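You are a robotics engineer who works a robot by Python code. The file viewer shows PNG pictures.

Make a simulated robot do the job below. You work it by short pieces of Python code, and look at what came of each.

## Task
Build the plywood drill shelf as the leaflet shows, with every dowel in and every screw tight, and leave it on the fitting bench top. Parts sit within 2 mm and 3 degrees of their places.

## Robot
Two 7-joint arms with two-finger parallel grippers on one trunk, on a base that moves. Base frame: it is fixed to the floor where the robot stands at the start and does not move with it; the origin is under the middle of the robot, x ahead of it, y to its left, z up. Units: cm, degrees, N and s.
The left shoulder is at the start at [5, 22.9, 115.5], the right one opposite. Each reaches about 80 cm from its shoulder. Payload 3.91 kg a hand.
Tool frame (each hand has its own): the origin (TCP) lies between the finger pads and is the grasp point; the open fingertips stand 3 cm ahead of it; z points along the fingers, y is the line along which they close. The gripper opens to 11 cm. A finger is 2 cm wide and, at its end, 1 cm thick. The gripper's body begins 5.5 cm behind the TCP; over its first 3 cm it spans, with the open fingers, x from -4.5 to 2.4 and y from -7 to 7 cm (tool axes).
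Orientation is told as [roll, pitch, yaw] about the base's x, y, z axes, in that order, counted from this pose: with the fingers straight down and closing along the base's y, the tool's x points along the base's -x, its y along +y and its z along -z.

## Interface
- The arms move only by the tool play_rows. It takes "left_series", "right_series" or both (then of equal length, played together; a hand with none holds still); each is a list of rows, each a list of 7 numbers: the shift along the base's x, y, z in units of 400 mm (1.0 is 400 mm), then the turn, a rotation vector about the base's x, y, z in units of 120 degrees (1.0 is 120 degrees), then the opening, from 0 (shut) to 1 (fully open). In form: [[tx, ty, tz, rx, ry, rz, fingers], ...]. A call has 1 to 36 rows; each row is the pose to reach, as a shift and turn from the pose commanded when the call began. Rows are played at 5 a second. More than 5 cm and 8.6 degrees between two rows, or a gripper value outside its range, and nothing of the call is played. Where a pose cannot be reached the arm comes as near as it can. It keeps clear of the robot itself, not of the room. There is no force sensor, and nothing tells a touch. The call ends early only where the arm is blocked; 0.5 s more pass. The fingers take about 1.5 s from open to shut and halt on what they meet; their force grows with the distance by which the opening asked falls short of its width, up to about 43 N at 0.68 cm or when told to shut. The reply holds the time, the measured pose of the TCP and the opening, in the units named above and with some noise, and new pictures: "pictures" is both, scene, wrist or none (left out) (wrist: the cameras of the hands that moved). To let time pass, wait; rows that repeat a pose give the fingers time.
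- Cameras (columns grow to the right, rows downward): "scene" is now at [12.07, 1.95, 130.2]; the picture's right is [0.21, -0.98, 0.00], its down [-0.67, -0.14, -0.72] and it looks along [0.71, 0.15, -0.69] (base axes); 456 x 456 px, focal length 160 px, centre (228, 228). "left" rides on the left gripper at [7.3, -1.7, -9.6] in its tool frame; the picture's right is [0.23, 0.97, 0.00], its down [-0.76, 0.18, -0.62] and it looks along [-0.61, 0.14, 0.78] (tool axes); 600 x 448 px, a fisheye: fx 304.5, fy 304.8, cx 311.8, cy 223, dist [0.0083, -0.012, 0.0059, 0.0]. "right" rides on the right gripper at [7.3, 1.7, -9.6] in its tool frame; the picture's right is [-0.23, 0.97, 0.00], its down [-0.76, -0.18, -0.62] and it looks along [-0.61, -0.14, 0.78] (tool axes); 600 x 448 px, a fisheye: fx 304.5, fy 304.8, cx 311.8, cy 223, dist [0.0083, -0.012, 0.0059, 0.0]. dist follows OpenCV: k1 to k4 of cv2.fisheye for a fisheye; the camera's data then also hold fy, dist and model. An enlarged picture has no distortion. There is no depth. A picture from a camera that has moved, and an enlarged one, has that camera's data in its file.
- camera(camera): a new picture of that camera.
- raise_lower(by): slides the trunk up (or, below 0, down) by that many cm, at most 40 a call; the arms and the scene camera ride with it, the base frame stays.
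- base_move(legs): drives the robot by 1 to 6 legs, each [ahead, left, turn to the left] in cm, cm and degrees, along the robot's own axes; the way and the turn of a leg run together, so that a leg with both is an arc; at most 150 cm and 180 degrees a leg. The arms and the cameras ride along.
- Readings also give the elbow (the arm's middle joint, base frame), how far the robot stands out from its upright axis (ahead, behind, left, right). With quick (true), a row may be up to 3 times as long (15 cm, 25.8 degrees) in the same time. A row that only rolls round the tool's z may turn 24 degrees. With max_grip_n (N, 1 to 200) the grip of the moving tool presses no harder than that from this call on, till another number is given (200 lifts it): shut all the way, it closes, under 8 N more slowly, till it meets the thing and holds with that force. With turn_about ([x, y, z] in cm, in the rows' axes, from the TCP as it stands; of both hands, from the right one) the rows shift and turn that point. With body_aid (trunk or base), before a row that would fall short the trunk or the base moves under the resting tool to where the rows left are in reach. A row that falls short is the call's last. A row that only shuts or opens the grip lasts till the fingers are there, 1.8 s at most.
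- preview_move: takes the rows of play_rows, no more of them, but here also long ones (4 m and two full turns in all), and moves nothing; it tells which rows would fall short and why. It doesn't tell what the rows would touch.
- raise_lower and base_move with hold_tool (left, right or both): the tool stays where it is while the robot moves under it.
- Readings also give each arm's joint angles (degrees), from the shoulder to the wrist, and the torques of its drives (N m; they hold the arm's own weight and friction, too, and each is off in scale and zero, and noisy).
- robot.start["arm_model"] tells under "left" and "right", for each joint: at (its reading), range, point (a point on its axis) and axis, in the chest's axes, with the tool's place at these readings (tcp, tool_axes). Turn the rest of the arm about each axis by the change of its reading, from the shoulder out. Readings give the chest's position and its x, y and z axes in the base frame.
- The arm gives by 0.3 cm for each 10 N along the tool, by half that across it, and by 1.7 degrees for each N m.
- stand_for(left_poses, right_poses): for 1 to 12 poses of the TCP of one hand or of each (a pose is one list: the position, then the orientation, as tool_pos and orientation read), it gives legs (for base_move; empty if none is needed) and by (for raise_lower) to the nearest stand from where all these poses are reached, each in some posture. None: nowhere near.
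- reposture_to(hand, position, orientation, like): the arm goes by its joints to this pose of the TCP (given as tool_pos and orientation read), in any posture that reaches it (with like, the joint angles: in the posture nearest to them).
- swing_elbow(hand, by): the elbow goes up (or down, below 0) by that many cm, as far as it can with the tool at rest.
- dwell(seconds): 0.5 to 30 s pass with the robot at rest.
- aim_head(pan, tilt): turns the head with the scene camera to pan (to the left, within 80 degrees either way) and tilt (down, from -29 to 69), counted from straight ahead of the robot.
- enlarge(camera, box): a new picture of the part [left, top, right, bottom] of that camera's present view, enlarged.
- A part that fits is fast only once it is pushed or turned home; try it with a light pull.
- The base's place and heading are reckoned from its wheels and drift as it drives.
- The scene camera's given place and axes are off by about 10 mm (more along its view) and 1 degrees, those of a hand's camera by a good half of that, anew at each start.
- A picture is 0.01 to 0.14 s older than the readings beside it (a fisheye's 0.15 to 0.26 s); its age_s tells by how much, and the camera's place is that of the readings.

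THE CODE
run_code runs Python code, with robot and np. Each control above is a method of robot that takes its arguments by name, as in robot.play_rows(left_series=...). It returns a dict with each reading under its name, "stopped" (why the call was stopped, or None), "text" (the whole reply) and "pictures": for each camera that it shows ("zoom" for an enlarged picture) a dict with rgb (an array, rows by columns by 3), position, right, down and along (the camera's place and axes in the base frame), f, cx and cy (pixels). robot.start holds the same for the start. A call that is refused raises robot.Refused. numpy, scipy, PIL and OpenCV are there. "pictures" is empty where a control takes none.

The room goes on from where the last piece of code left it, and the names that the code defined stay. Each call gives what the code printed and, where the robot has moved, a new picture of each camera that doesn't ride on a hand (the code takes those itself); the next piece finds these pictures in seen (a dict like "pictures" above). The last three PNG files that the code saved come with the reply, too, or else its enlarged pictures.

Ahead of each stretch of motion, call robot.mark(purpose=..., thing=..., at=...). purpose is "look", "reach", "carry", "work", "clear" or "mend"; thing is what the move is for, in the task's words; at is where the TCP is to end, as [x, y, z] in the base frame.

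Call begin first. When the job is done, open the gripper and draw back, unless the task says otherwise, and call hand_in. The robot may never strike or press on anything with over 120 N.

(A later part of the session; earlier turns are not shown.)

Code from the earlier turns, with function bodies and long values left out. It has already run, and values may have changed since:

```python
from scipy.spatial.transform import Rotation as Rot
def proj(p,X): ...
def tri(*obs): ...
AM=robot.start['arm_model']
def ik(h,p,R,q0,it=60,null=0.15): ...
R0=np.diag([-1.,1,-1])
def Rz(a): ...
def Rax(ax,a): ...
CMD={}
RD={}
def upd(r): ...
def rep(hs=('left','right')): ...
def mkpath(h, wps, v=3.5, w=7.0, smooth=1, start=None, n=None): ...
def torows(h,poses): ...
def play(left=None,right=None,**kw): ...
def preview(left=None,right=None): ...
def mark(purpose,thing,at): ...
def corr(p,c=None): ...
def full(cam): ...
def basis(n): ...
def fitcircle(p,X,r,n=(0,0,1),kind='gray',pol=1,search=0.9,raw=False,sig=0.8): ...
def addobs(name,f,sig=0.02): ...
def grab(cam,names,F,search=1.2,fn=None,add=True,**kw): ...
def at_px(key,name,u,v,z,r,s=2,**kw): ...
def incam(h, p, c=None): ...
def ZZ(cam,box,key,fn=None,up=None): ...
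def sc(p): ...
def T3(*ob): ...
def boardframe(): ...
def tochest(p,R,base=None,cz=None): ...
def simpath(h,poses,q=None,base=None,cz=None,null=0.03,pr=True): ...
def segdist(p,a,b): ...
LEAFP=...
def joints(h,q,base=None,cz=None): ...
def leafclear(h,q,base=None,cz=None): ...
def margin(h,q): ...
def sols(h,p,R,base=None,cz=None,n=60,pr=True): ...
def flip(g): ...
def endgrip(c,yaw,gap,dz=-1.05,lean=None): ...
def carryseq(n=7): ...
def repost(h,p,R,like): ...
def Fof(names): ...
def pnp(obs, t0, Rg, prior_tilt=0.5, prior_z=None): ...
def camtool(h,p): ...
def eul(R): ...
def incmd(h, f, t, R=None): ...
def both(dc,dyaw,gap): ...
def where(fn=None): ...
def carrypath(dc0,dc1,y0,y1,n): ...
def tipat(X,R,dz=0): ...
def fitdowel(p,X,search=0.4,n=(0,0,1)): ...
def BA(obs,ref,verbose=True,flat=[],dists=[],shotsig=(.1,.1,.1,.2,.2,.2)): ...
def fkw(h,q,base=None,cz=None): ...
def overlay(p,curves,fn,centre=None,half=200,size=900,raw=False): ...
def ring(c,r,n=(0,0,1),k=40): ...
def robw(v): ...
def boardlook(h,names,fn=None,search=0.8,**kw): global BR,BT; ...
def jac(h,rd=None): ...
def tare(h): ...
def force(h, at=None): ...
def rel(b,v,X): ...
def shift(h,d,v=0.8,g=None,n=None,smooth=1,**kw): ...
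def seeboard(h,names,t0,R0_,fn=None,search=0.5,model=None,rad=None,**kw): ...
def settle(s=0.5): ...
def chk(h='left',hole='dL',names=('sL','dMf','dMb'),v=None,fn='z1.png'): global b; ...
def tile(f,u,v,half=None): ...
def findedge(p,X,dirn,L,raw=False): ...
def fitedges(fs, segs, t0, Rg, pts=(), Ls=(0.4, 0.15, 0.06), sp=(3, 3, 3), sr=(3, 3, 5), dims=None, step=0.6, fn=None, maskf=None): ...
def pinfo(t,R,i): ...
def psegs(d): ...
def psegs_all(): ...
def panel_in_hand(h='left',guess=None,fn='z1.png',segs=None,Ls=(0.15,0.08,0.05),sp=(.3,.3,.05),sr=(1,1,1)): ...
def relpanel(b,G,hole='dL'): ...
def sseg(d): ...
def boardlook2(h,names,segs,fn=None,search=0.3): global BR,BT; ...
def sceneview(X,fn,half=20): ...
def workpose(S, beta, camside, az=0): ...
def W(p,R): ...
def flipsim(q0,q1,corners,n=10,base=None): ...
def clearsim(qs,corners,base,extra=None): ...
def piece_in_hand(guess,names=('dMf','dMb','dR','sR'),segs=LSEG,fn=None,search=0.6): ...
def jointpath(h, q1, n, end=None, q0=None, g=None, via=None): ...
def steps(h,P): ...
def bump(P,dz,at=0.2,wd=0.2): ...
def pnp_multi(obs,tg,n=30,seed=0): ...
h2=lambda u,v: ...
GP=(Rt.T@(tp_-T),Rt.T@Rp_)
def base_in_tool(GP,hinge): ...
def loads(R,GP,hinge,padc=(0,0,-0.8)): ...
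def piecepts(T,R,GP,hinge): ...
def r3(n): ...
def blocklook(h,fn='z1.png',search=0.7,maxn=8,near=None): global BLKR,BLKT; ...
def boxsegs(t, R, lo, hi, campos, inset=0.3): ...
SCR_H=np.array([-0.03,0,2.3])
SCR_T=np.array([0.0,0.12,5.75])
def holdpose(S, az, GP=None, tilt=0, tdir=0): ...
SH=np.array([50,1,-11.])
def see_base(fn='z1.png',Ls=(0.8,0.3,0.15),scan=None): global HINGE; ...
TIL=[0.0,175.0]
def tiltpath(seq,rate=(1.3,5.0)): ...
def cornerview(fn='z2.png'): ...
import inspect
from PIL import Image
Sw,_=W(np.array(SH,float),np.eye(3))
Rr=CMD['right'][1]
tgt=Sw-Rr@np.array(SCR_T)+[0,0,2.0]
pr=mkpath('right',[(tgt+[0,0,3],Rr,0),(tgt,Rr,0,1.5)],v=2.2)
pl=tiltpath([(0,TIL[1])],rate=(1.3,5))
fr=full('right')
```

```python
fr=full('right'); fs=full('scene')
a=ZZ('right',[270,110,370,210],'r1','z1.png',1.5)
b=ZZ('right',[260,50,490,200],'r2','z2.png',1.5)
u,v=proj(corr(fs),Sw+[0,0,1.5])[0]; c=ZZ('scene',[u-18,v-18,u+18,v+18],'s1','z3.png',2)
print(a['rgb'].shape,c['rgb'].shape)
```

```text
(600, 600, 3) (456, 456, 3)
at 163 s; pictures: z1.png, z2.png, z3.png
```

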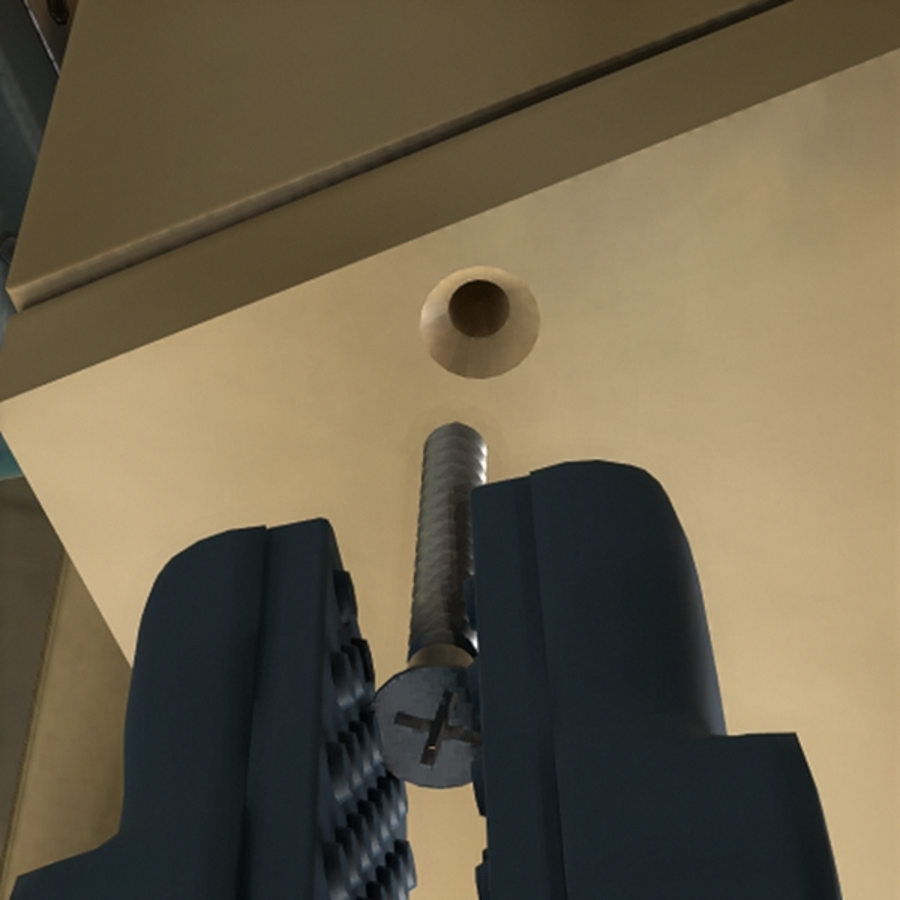

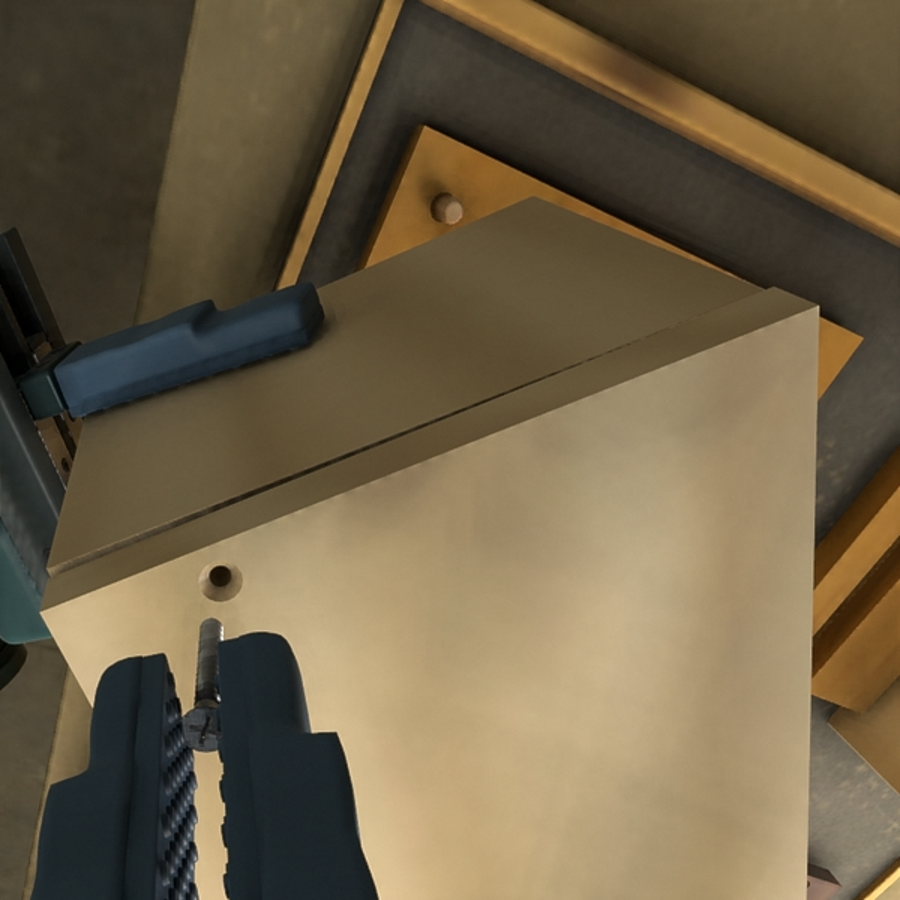

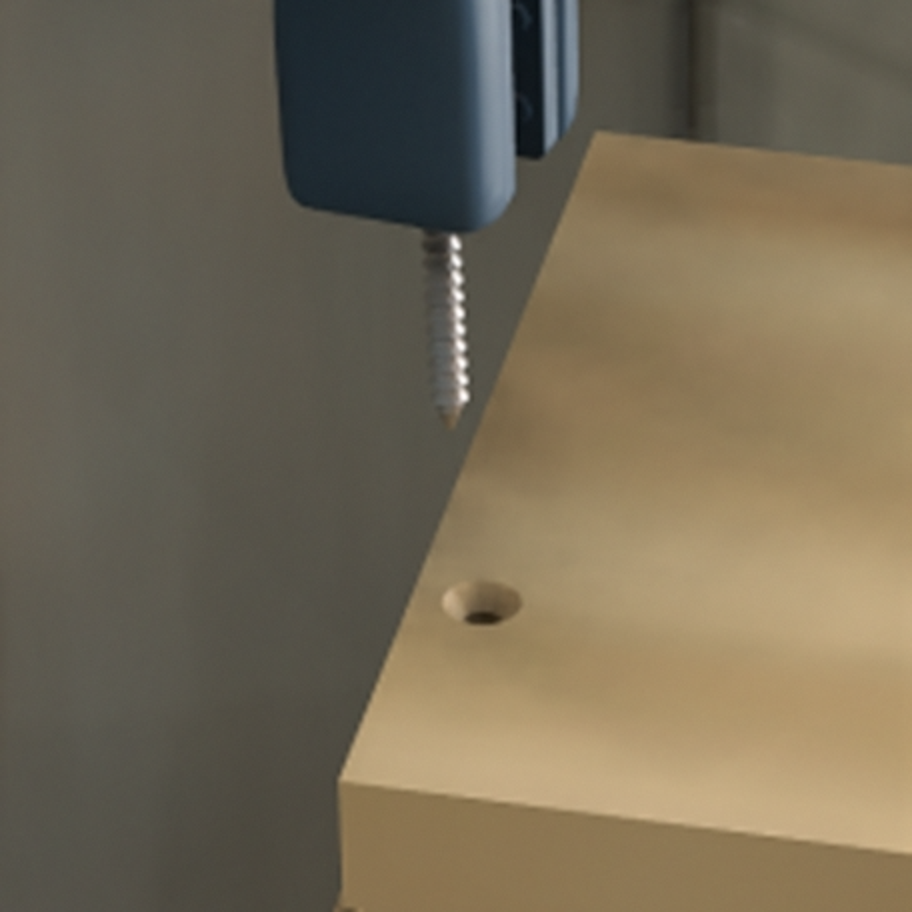

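```python
def px(p,u,v,up): return (corr(p),(u+0.5)/up-0.5,(v+0.5)/up-0.5)
Hh,e=tri(px(a,480,321,1.5),px(c,482,603,2)); print('hole',Hh,e)
Tp,e=tri(px(a,455,452,1.5),px(c,451,403,2)); print('thread end',Tp,e)
T,Rt=camtool('right',a); print('in tool: hole',Rt.T@(Hh-T),'tip',Rt.T@(Tp-T))
# board pose from the right camera's edges together with the scene
fl=full('left'); Tl,Rl=camtool('left',fl); tb,Rb=base_in_tool(GP,-0.5); t,R=Tl+Rl@tb,Rl@Rb
t_,R_,i=fitedges([fr],{'right':[(np.array(A,float),np.array(B,float)) for A,B in [((-6.5,15,-1.5),(6.5,15,-1.5)),((-7,14.5,-1.5),(-7,2,-1.5)),((7,14.7,-1.5),(7,13.5,-1.5))]]},t,R,Ls=(0.6,0.3,0.1),step=0.5,fn='z1.png')
print(i['inl'],i['sd'].round(2),'hole by edges',Rt.T@(t_+R_@[3.5,14.25,-1.5]-T),'normal',-R_[:,2])
t2,R2=see_base('z2.png'); print('scene: hole',t2+R2@[3.5,14.25,-1.5],'normal',-R2[:,2])
ft=fitcircle(a,Hh,0.42,kind='gray',pol=1,search=0.1); print(ft['X'],ft['r'],ft['res'])
```

```text
hole [ 45.424  46.809 104.717] [0.053, 0.053]
thread end [ 45.162  46.836 106.993] [0.06, 0.06]
in tool: hole [-0.101  0.317  7.7  ] tip [0.068 0.122 5.423]
1.0 [0.07 0.12 0.39 2.26 0.29 0.68] hole by edges [-0.159  0.364  7.675] normal [ 0.02 -0.01  1.  ]
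hinge [-1.468 -0.086 -1.183] inl 0.98 dowel off [ 0.14 -0.02 -0.1 ] loads (array([-0.186, -0.193,  0.499]), np.float64(-0.00022428449490411576))
scene: hole [ 45.324  46.749 104.745] normal [ 0.018 -0.02   1.   ]
[ 45.532  46.731 104.717] 0.36702654318795863 0.012102996830445101
at 163 s; pictures: z1.png, z2.png
```

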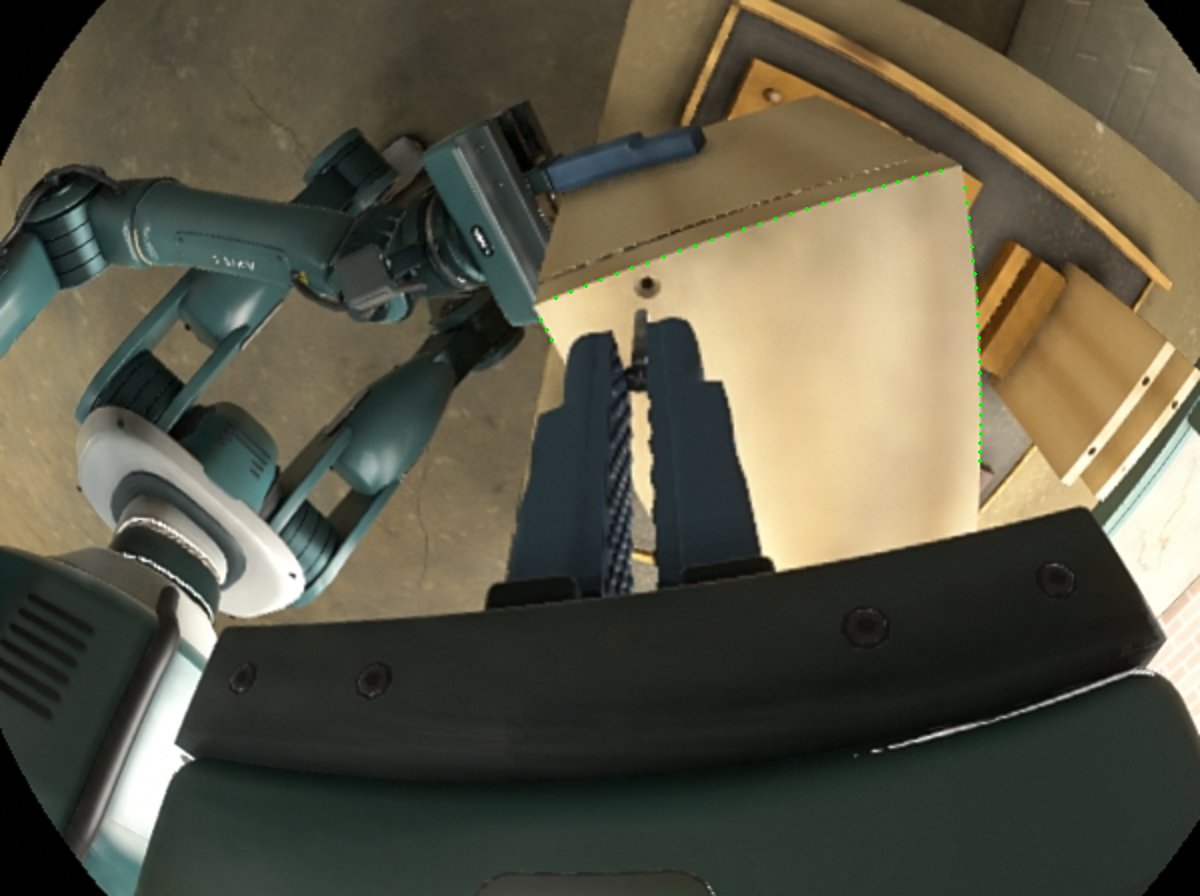

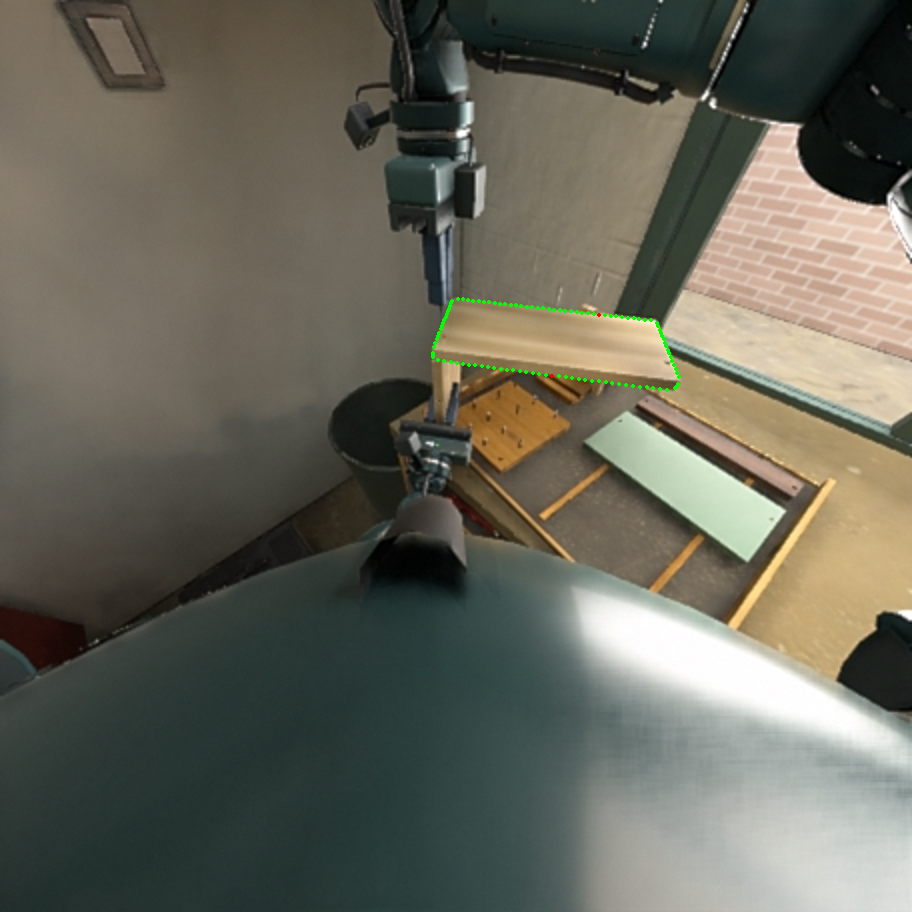

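```python
def align(a,b):
    a=np.array(a,float)/np.linalg.norm(a); b=np.array(b,float)/np.linalg.norm(b); v=np.cross(a,b); s=np.linalg.norm(v)
    return np.eye(3) if s<1e-9 else Rot.from_rotvec(v/s*np.arctan2(s,a@b)).as_matrix()
SCR_T=np.array([0.04,0.12,5.72]); SCR_H=np.array([-0.03,0,2.3])
p0,Rc,_=CMD['right']
HOLE=p0+Rc@np.array([-0.12,0.33,7.69]); NRM=np.array([0.019,-0.015,1]); NRM/=np.linalg.norm(NRM); OUT=R2[:,1]
Rs=align(Rc@(SCR_T-SCR_H),-NRM)@Rc
def scrat(depth,out=0): return HOLE-NRM*depth+OUT*out-Rs@SCR_T
tare('right'); tare('left')
mark('carry','screw',scrat(1.7))
play(right=mkpath('right',[(scrat(-0.5,0.02),Rs,0,0.7),(scrat(1.1,0.05),Rs,0,0.4)]))
settle(); rep(); print('F',force('right',SCR_T),force('left'))
a=ZZ('right',[270,110,370,210],'r1','z1.png',1.5)
fs=full('scene'); u,v=proj(corr(fs),Sw+[0,0,-0.5])[0]; c=ZZ('scene',[u-18,v-16,u+18,v+20],'s1','z3.png',2)
```

```text
t 165.3 stopped None base [17.96, 4.72, 56.0] chest z 115.65
left [45.64 47.36 93.06] [-177.7, 69.9, 46.5] w 1.46 err [-0.05  0.03  0.07] [-0.03  0.05 -0.03] 
    q [11.9, 9.2, -47.3, 94.1, -101.3, -37.4, -72.6] elbow [2.97, 30.0, 85.62]
right [ 45.48  46.74 109.5 ] [-2.3, -0.1, -54.2] w 0.62 err [ 0.08 -0.09  0.04] [-0.16 -0.22 -0.25] 
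    q [110.1, 6.6, -97.3, 67.0, -67.5, 93.9, -9.8] elbow [57.35, 19.52, 126.14]
F [-0.308  0.573  0.276] [ 0.259 -1.284  0.071]
at 165 s; pictures: scene, z1.png, z3.png
```

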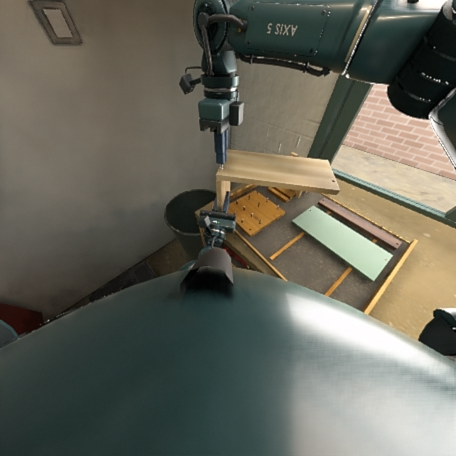

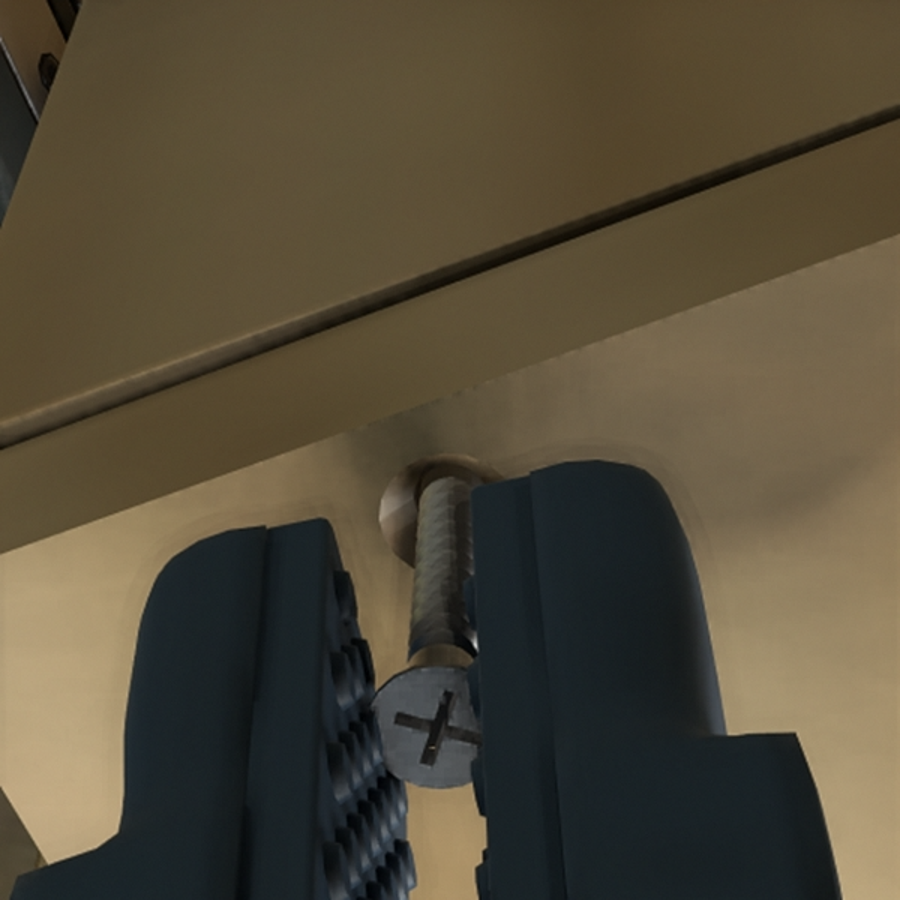

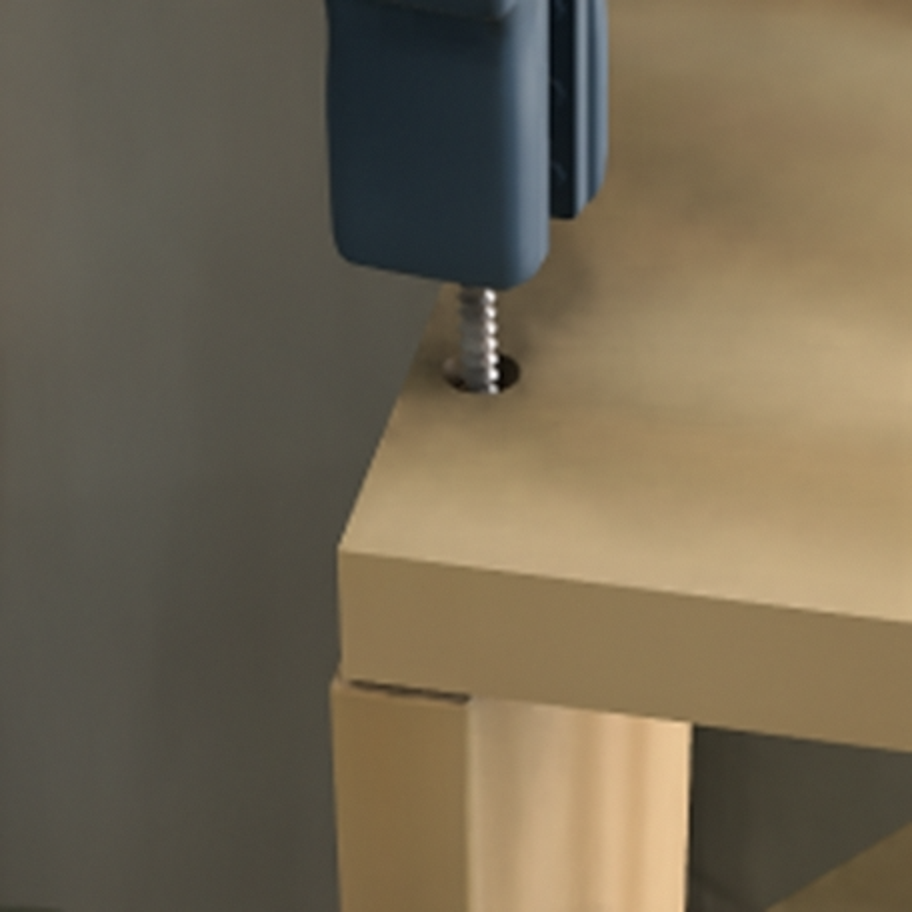

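```python
def jointlook():
    a=ZZ('right',[240,125,340,225],'r1','z1.png',1.5)
    fs=full('scene'); u,v=proj(corr(fs),Sw+[0,0,-0.5])[0]; c=ZZ('scene',[u-18,v-16,u+18,v+20],'s1','z3.png',2); return a,c
play(right=mkpath('right',[(scrat(1.4,0.17),Rs,0,0.2)]))
settle(); rep(('right',)); print('F',force('right',SCR_T),force('left'))
a,c=jointlook()
```

```text
t 166.7 stopped None base [17.96, 4.72, 56.0] chest z 115.65
right [ 45.33  46.97 109.19] [-2.3, -0.1, -54.2] w 0.62 err [0.02 0.05 0.03] [-0.16 -0.22 -0.25] 
    q [109.8, 6.3, -97.5, 66.8, -67.7, 93.6, -9.7] elbow [57.57, 19.73, 126.15]
F [-0.377  1.313 -0.685] [ 1.948 -0.538  1.82 ]
at 167 s; pictures: scene, z1.png, z3.png
```

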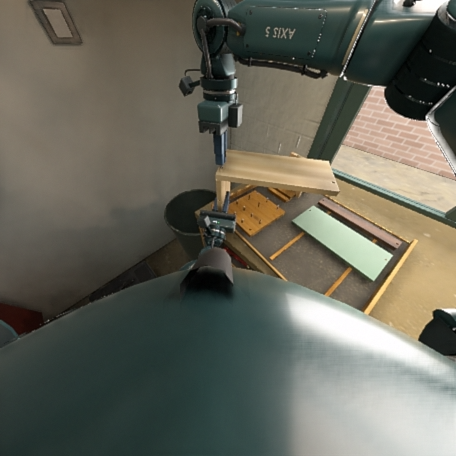

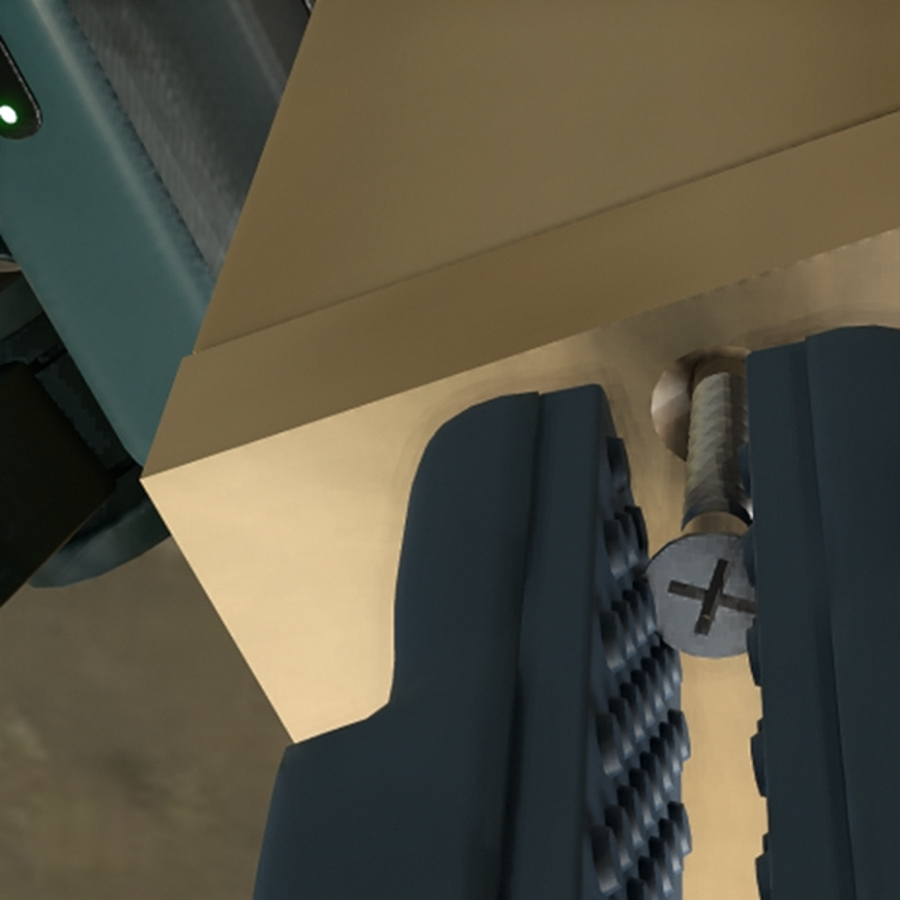

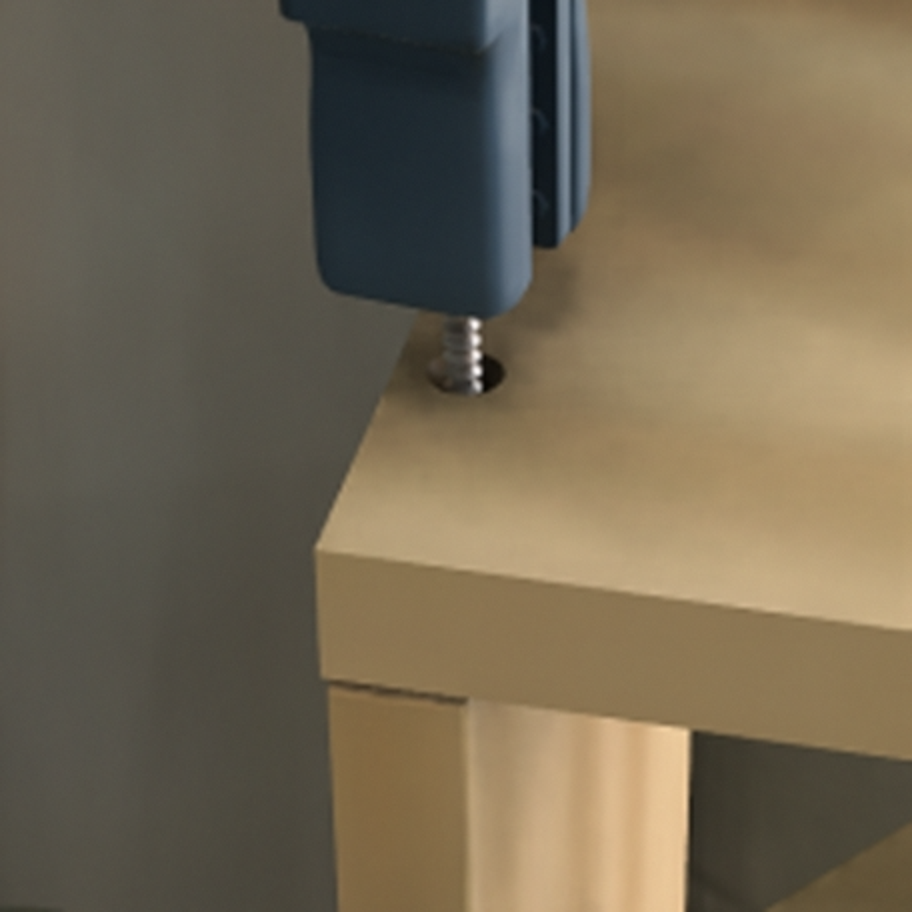

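```python
play(right=mkpath('right',[(scrat(1.95,0.10),Rs,0,0.25)]))
settle(); rep(); print('F',force('right',SCR_T),force('left'))
a,c=jointlook()
```

```text
t 168.3 stopped None base [17.96, 4.72, 56.0] chest z 115.63
left [45.58 47.4  93.07] [-177.6, 70.1, 46.6] w 1.46 err [-0.11  0.07  0.08] [-0.15  0.21 -0.03] 
    q [11.9, 9.2, -47.3, 93.9, -101.4, -37.5, -72.5] elbow [3.18, 29.85, 85.73]
right [ 45.34  46.91 108.63] [-2.4, 0.0, -54.2] w 0.62 err [-0.01  0.03  0.02] [-0.14 -0.08 -0.25] 
    q [110.1, 6.5, -98.9, 67.4, -66.8, 92.3, -9.8] elbow [57.2, 19.7, 126.04]
F [ 0.433  0.818 -2.48 ] [-0.247 -1.55   3.108]
at 168 s; pictures: scene, z1.png, z3.png
```

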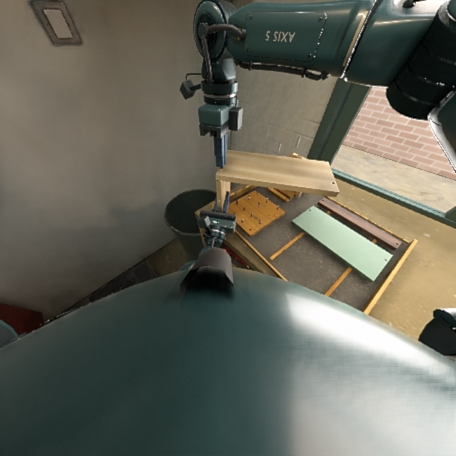

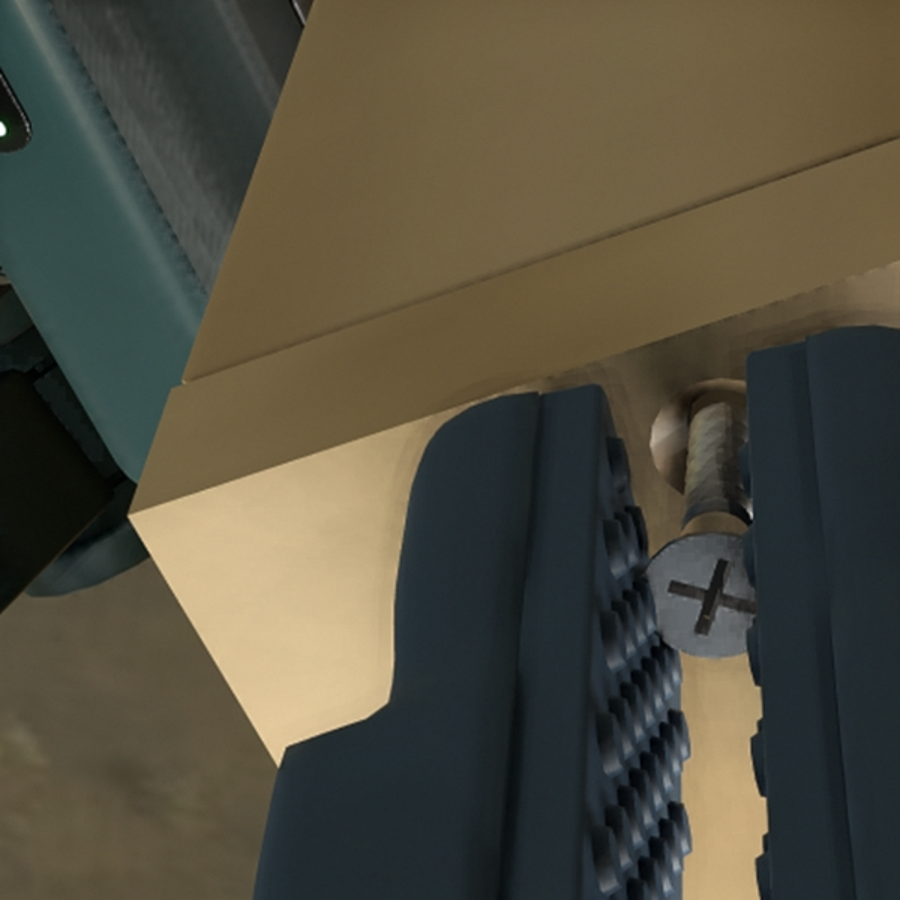

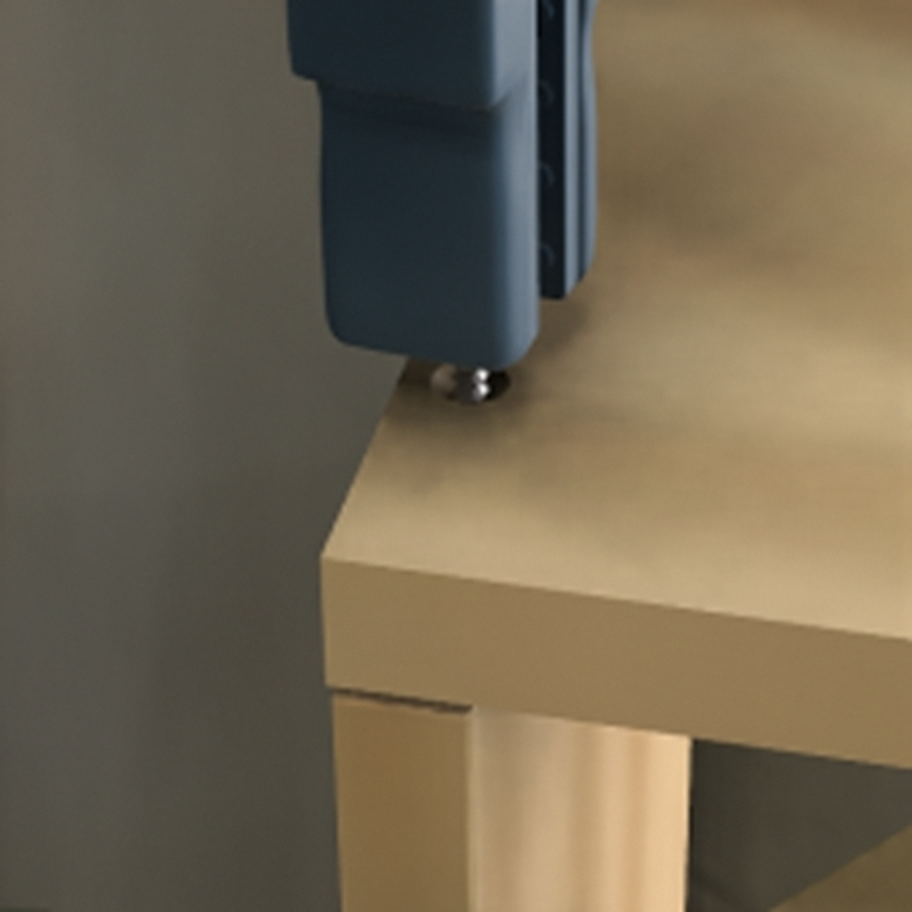

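```python
print(AM['right']['range'])
def spinpath(h,axis,tip,deg,adv=0,step=8.4,g=0):
    # turn clockwise (seen along axis) about the line through the tool-frame point tip, advancing by adv
    p0,Rc,_=CMD[h]; X=p0+Rc@tip; n=int(np.ceil(abs(deg)/step)); out=[]
    for k in range(1,n+1):
        R=Rax(axis,deg*k/n)@Rc; out.append([X+np.array(axis)*adv*k/n-R@tip,R,g])
    return out
sp=spinpath('right',-NRM,SCR_T,165,0.15)
_=simpath('right',sp[3::4]); print(preview(right=sp))
```

```text
[[-66.0, 170.0], [-23.0, 147.0], [-147.0, 147.0], [2.0, 144.0], [-164.0, 164.0], [-115.0, 115.0], [-172.0, 172.0]]
right [ 45.4  46.9 108.6] [110.   7. -99.  68. -66.  91.  23.] e 0.00 0.0 elbow [ 58.  19. 126.]
right [ 45.4  46.8 108.6] [110.   8. -99.  70. -67.  89.  56.] e 0.00 0.0 elbow [ 58.  19. 126.]
right [ 45.4  46.7 108.5] [ 111.    9. -100.   72.  -67.   87.   90.] e 0.00 0.0 elbow [ 58.  18. 126.]
right [ 45.4  46.7 108.5] [ 112.    9. -102.   73.  -66.   86.  123.] e 0.00 0.0 elbow [ 58.  18. 127.]
right [ 45.3  46.7 108.5] [ 115.    8. -106.   74.  -64.   84.  156.] e 0.00 0.0 elbow [ 58.  18. 128.]
every row is in reach
at 168 s; pictures: scene
```

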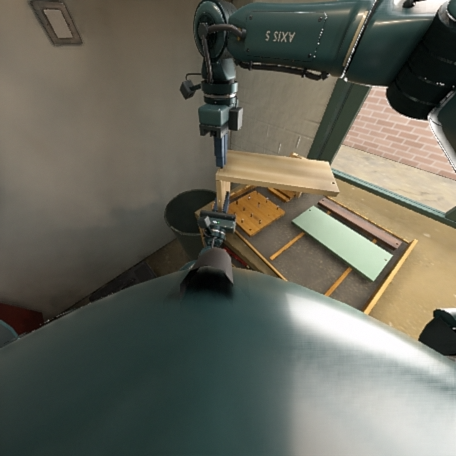

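```python
sp=spinpath('right',-NRM,SCR_T,160,0.2)
mark('work','screw',sp[-1][0])
play(right=sp); settle(); rep(); print('F',force('right',SCR_T),force('left'),RD['right_joint torques'])
a=ZZ('right',[270,125,370,225],'r1','z1.png',1.5)
fs=full('scene'); u,v=proj(corr(fs),Sw+[0,0,-0.5])[0]; c=ZZ('scene',[u-18,v-16,u+18,v+20],'s1','z3.png',2)
```

```text
t 173.2 stopped None base [17.96, 4.72, 56.0] chest z 115.37
left [45.64 47.44 93.07] [-178.1, 70.2, 46.0] w 1.46 err [-0.05  0.11  0.08] [-0.34  0.16 -0.16] 
    q [11.8, 9.2, -47.1, 94.4, -100.9, -37.1, -73.0] elbow [3.1, 30.19, 85.71]
right [ 45.48  46.66 108.64] [-2.1, -2.9, 145.8] w 0.65 err [ 0.13 -0.    0.23] [ 0.18  0.29 -0.25] 
    q [123.6, 5.3, -118.7, 73.6, -50.4, 75.8, 146.1] elbow [55.57, 17.29, 131.8]
F [ 1.506  2.025 -4.367] [ 0.325 -1.32   3.771] [10.39, 1.73, 5.12, -1.94, -0.13, -0.22, 0.14]
at 173 s; pictures: scene, z1.png, z3.png
```

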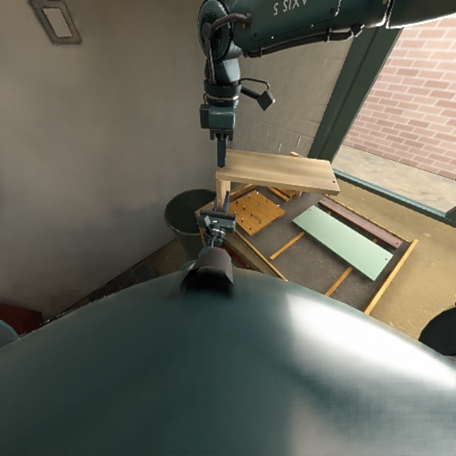

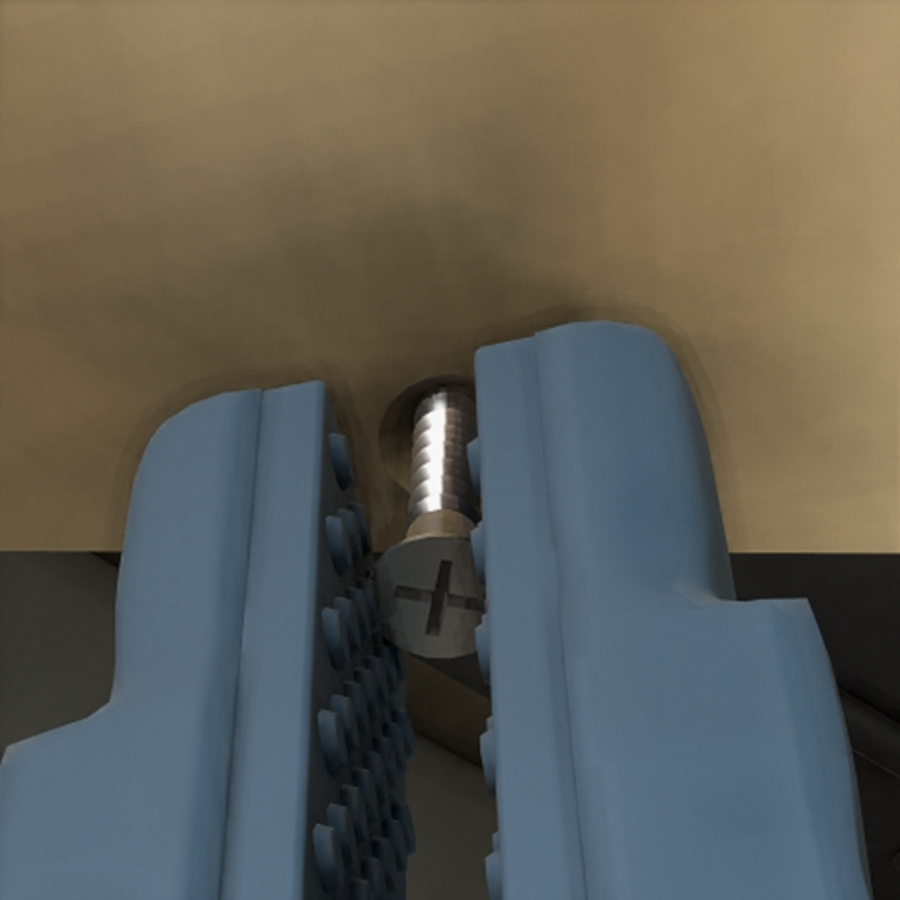

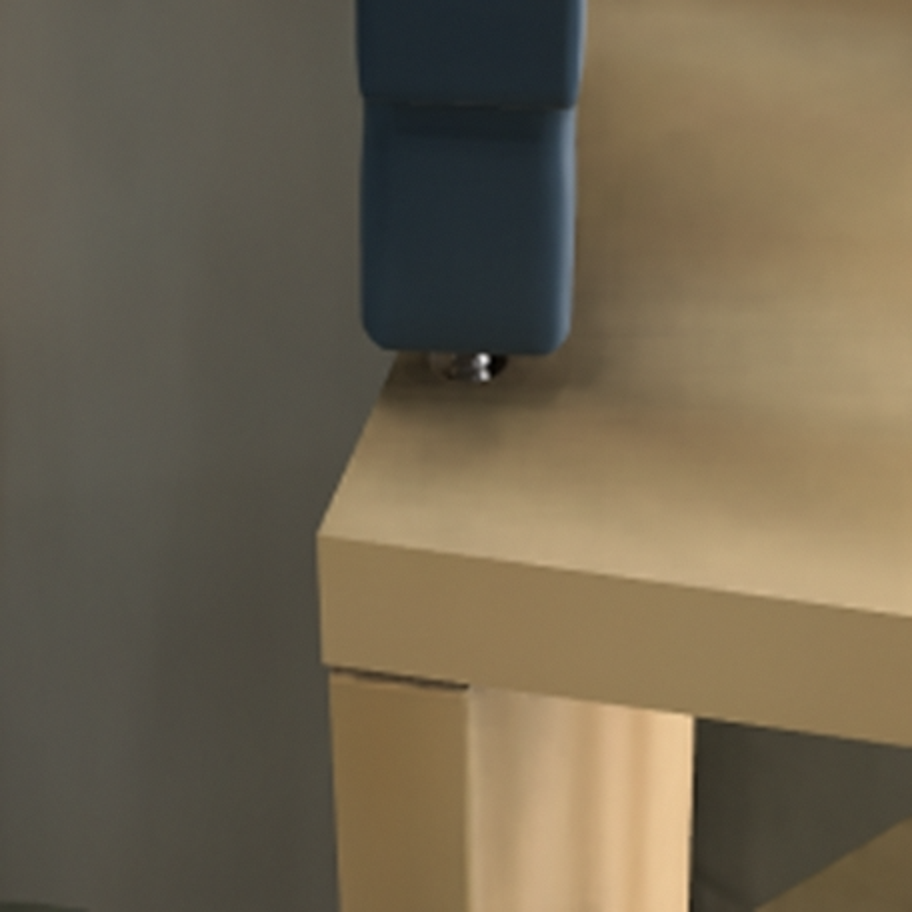

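```python
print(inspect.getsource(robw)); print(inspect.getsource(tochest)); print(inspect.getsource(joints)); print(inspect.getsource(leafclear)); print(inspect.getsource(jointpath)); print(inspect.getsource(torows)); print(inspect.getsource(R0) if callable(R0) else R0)
print({k:v for k,v in RD.items() if k!='text'})
C=(26.2,-45,55); CZ=120.5
for name,X in (('red',(107.5,-46.3)),('yel',(108.2,-54.3))):
    for z in (92.2,104):
        print(name,z); _=sols('right',np.array([*X,z]),Rz(0)@R0,base=C,cz=CZ,n=25)
```

```text
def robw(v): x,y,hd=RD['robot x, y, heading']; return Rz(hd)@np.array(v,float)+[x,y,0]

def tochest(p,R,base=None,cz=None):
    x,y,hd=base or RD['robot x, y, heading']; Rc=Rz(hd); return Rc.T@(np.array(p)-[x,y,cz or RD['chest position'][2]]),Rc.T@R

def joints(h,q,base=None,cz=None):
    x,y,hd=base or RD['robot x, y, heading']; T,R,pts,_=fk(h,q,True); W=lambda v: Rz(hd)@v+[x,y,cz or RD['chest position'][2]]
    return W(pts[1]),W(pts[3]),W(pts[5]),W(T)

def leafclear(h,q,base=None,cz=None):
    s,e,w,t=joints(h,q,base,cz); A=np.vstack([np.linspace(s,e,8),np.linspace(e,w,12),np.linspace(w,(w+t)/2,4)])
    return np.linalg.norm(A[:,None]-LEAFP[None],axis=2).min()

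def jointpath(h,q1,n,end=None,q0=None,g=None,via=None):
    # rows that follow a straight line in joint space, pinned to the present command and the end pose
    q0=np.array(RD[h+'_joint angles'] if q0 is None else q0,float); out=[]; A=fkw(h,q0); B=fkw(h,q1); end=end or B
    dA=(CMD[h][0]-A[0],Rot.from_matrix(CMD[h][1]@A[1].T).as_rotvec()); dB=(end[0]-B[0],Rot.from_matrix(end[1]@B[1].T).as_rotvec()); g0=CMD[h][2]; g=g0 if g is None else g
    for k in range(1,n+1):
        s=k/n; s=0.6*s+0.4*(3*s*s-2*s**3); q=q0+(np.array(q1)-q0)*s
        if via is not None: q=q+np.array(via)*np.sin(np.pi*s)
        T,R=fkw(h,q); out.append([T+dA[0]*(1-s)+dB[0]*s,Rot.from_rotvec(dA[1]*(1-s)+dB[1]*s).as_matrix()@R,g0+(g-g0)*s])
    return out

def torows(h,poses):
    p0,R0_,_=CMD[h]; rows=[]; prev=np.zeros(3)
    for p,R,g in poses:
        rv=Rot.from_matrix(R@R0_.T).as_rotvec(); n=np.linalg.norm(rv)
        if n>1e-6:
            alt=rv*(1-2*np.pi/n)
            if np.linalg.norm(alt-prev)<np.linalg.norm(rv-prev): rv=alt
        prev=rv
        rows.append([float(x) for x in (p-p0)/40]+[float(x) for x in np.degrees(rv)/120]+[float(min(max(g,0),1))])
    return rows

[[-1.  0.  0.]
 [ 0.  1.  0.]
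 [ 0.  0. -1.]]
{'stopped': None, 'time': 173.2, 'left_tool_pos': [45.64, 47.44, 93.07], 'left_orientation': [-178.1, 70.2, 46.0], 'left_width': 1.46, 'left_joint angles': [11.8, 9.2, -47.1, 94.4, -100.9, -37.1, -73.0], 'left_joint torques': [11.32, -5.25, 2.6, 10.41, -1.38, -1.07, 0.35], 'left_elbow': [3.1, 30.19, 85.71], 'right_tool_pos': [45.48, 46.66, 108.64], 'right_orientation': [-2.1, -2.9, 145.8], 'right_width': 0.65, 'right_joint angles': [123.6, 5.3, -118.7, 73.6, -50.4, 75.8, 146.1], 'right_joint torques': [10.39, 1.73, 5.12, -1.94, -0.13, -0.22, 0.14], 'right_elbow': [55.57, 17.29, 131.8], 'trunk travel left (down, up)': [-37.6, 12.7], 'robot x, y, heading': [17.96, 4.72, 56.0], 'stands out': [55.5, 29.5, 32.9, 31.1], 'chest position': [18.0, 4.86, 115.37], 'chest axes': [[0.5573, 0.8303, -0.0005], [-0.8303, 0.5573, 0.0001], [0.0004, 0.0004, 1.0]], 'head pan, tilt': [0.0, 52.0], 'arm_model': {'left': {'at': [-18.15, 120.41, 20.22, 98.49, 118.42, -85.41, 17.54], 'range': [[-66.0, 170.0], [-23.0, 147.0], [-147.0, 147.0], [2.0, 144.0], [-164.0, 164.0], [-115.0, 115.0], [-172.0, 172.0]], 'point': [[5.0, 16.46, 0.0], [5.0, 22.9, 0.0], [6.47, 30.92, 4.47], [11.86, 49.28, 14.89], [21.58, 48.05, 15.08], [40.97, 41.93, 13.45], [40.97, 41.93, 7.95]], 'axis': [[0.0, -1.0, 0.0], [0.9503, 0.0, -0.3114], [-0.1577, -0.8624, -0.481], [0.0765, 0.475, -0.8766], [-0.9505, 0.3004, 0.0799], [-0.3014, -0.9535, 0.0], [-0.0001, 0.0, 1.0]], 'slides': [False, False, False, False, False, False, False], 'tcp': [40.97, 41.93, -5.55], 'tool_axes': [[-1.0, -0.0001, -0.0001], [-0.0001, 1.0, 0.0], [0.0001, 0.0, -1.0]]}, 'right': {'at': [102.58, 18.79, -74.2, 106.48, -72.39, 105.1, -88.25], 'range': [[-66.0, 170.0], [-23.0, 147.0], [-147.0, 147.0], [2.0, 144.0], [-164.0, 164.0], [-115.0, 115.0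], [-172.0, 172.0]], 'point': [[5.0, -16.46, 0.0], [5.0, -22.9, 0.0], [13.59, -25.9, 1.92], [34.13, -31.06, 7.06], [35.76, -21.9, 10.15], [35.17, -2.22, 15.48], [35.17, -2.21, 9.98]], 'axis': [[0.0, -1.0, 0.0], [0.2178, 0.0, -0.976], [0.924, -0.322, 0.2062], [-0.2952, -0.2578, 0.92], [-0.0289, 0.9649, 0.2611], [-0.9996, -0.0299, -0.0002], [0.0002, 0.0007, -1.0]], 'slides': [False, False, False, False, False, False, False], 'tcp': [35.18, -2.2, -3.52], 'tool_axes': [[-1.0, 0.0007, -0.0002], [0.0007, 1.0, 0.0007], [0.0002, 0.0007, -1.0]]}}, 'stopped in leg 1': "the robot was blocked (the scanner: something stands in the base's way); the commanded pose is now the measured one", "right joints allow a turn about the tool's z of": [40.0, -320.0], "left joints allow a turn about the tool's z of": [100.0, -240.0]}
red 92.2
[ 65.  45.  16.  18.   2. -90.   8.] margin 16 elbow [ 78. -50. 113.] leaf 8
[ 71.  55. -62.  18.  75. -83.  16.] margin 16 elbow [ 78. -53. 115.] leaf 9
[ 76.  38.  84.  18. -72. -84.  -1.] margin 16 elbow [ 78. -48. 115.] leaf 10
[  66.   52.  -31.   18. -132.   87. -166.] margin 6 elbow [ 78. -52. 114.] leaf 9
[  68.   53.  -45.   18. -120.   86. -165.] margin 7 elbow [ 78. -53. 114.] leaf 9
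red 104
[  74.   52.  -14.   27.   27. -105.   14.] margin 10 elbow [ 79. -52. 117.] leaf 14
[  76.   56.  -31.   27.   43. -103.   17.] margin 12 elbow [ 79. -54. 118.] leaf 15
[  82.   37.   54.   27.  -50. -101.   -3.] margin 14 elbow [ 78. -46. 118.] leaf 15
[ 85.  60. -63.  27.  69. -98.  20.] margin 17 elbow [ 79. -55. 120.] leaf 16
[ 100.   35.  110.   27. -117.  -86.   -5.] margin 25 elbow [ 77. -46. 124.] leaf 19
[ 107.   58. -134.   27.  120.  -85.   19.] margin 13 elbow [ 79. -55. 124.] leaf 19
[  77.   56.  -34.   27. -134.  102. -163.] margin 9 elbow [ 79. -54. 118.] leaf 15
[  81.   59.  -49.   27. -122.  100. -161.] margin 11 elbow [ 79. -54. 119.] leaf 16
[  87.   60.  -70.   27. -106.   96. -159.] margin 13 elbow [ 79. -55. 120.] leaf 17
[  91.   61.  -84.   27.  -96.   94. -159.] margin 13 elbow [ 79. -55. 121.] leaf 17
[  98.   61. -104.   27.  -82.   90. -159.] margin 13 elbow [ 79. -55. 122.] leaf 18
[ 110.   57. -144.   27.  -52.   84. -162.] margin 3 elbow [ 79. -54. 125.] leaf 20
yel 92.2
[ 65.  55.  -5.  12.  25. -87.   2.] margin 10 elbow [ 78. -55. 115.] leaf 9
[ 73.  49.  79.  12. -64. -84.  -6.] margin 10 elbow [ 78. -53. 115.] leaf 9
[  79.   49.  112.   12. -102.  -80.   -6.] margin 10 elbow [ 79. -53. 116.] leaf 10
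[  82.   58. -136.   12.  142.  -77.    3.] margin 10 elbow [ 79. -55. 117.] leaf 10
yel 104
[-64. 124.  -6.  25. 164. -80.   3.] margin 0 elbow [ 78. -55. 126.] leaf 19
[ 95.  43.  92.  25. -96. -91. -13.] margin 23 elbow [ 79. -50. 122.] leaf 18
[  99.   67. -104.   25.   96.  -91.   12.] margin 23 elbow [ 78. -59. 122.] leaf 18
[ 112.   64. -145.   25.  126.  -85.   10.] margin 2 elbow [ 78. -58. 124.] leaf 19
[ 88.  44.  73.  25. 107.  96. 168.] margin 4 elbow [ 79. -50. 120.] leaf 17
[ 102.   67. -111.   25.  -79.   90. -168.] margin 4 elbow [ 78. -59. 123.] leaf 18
at 173 s; pictures: none, as the robot has not moved
```

```python
Tl,Rl=tochest(*CMD['left'][:2]); PP=piecepts(Tl,Rl,GP,0)
for C in [(26.6,-50,56),(26.6,-50,65),(26.6,-50,72),(26.6,-50,80)]:
    for dz in (0,4):
        dm=99
        for s in np.linspace(0,1,21):
            x,y,hd=np.array(RD['robot x, y, heading'])*(1-s)+np.array(C)*s
            P=PP@Rz(hd).T+[x,y,115.4+dz]; dm=min(dm,np.linalg.norm(P[:,None]-LEAFP[None],axis=2).min())
        q,e,a_=ik('right',*tochest(np.array([107.5,-46.3,92.2]),Rz(-90)@R0,C,115.4+dz),np.array([95,50,-100,30,-82,90,-69.]),null=0)
        q2,e2,a_=ik('right',*tochest(np.array([108.2,-54.3,92.4]),Rz(-90)@R0,C,115.4+dz),np.array([95,50,-100,30,-82,90,-69.]),null=0)
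        print(C,dz,'leaf %.1f'%dm,'S',(Rz(C[2])@SH+[C[0],C[1],0])[:2].round(0),q.round(0),'%.2f'%e,'arm-leaf %.0f'%leafclear('right',q,C,115.4+dz),q2.round(0),'%.2f'%e2,'%.0f'%leafclear('right',q2,C,115.4+dz))
```

```text
(26.6, -50, 56) 0 leaf 0.4 S [54. -8.] [  87.   55. -100.   23.  -79.   84.  -66.] 0.00 arm-leaf 9 [  88.   66. -101.   28.  -79.   83.  -72.] 0.00 9
(26.6, -50, 56) 4 leaf 2.8 S [54. -8.] [ 81.  52. -99.  16. -76.  80. -70.] 0.00 arm-leaf 10 [  81.   63. -100.   24.  -75.   79.  -74.] 0.00 10
(26.6, -50, 65) 0 leaf 4.0 S [47. -4.] [  90.   75. -103.   39.  -80.   82.  -62.] 0.00 arm-leaf 9 [  92.   83. -104.   39.  -80.   82.  -70.] 0.00 9
(26.6, -50, 65) 4 leaf 5.1 S [47. -4.] [  83.   73. -103.   36.  -75.   77.  -64.] 0.00 arm-leaf 11 [  83.   80. -106.   36.  -72.   76.  -72.] 0.00 11
(26.6, -50, 72) 0 leaf 8.3 S [41. -2.] [  94.   87. -105.   44.  -81.   82.  -62.] 0.00 arm-leaf 9 [  97.   94. -107.   42.  -83.   83.  -71.] 0.00 9
(26.6, -50, 72) 4 leaf 9.5 S [41. -2.] [  86.   85. -108.   41.  -73.   75.  -64.] 0.00 arm-leaf 11 [  90.   91. -115.   39.  -70.   75.  -73.] 0.00 11
(26.6, -50, 80) 0 leaf 14.9 S [34. -1.] [ 100.  100. -106.   46.  -86.   84.  -64.] 0.00 arm-leaf 9 [ 103.  106. -104.   41.  -91.   86.  -74.] 0.00 8
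(26.6, -50, 80) 4 leaf 15.7 S [34. -1.] [  95.   97. -116.   44.  -75.   75.  -66.] 0.00 arm-leaf 11 [ 102.  104. -118.   38.  -79.   78.  -76.] 0.00 10
at 173 s; pictures: none, as the robot has not moved
```

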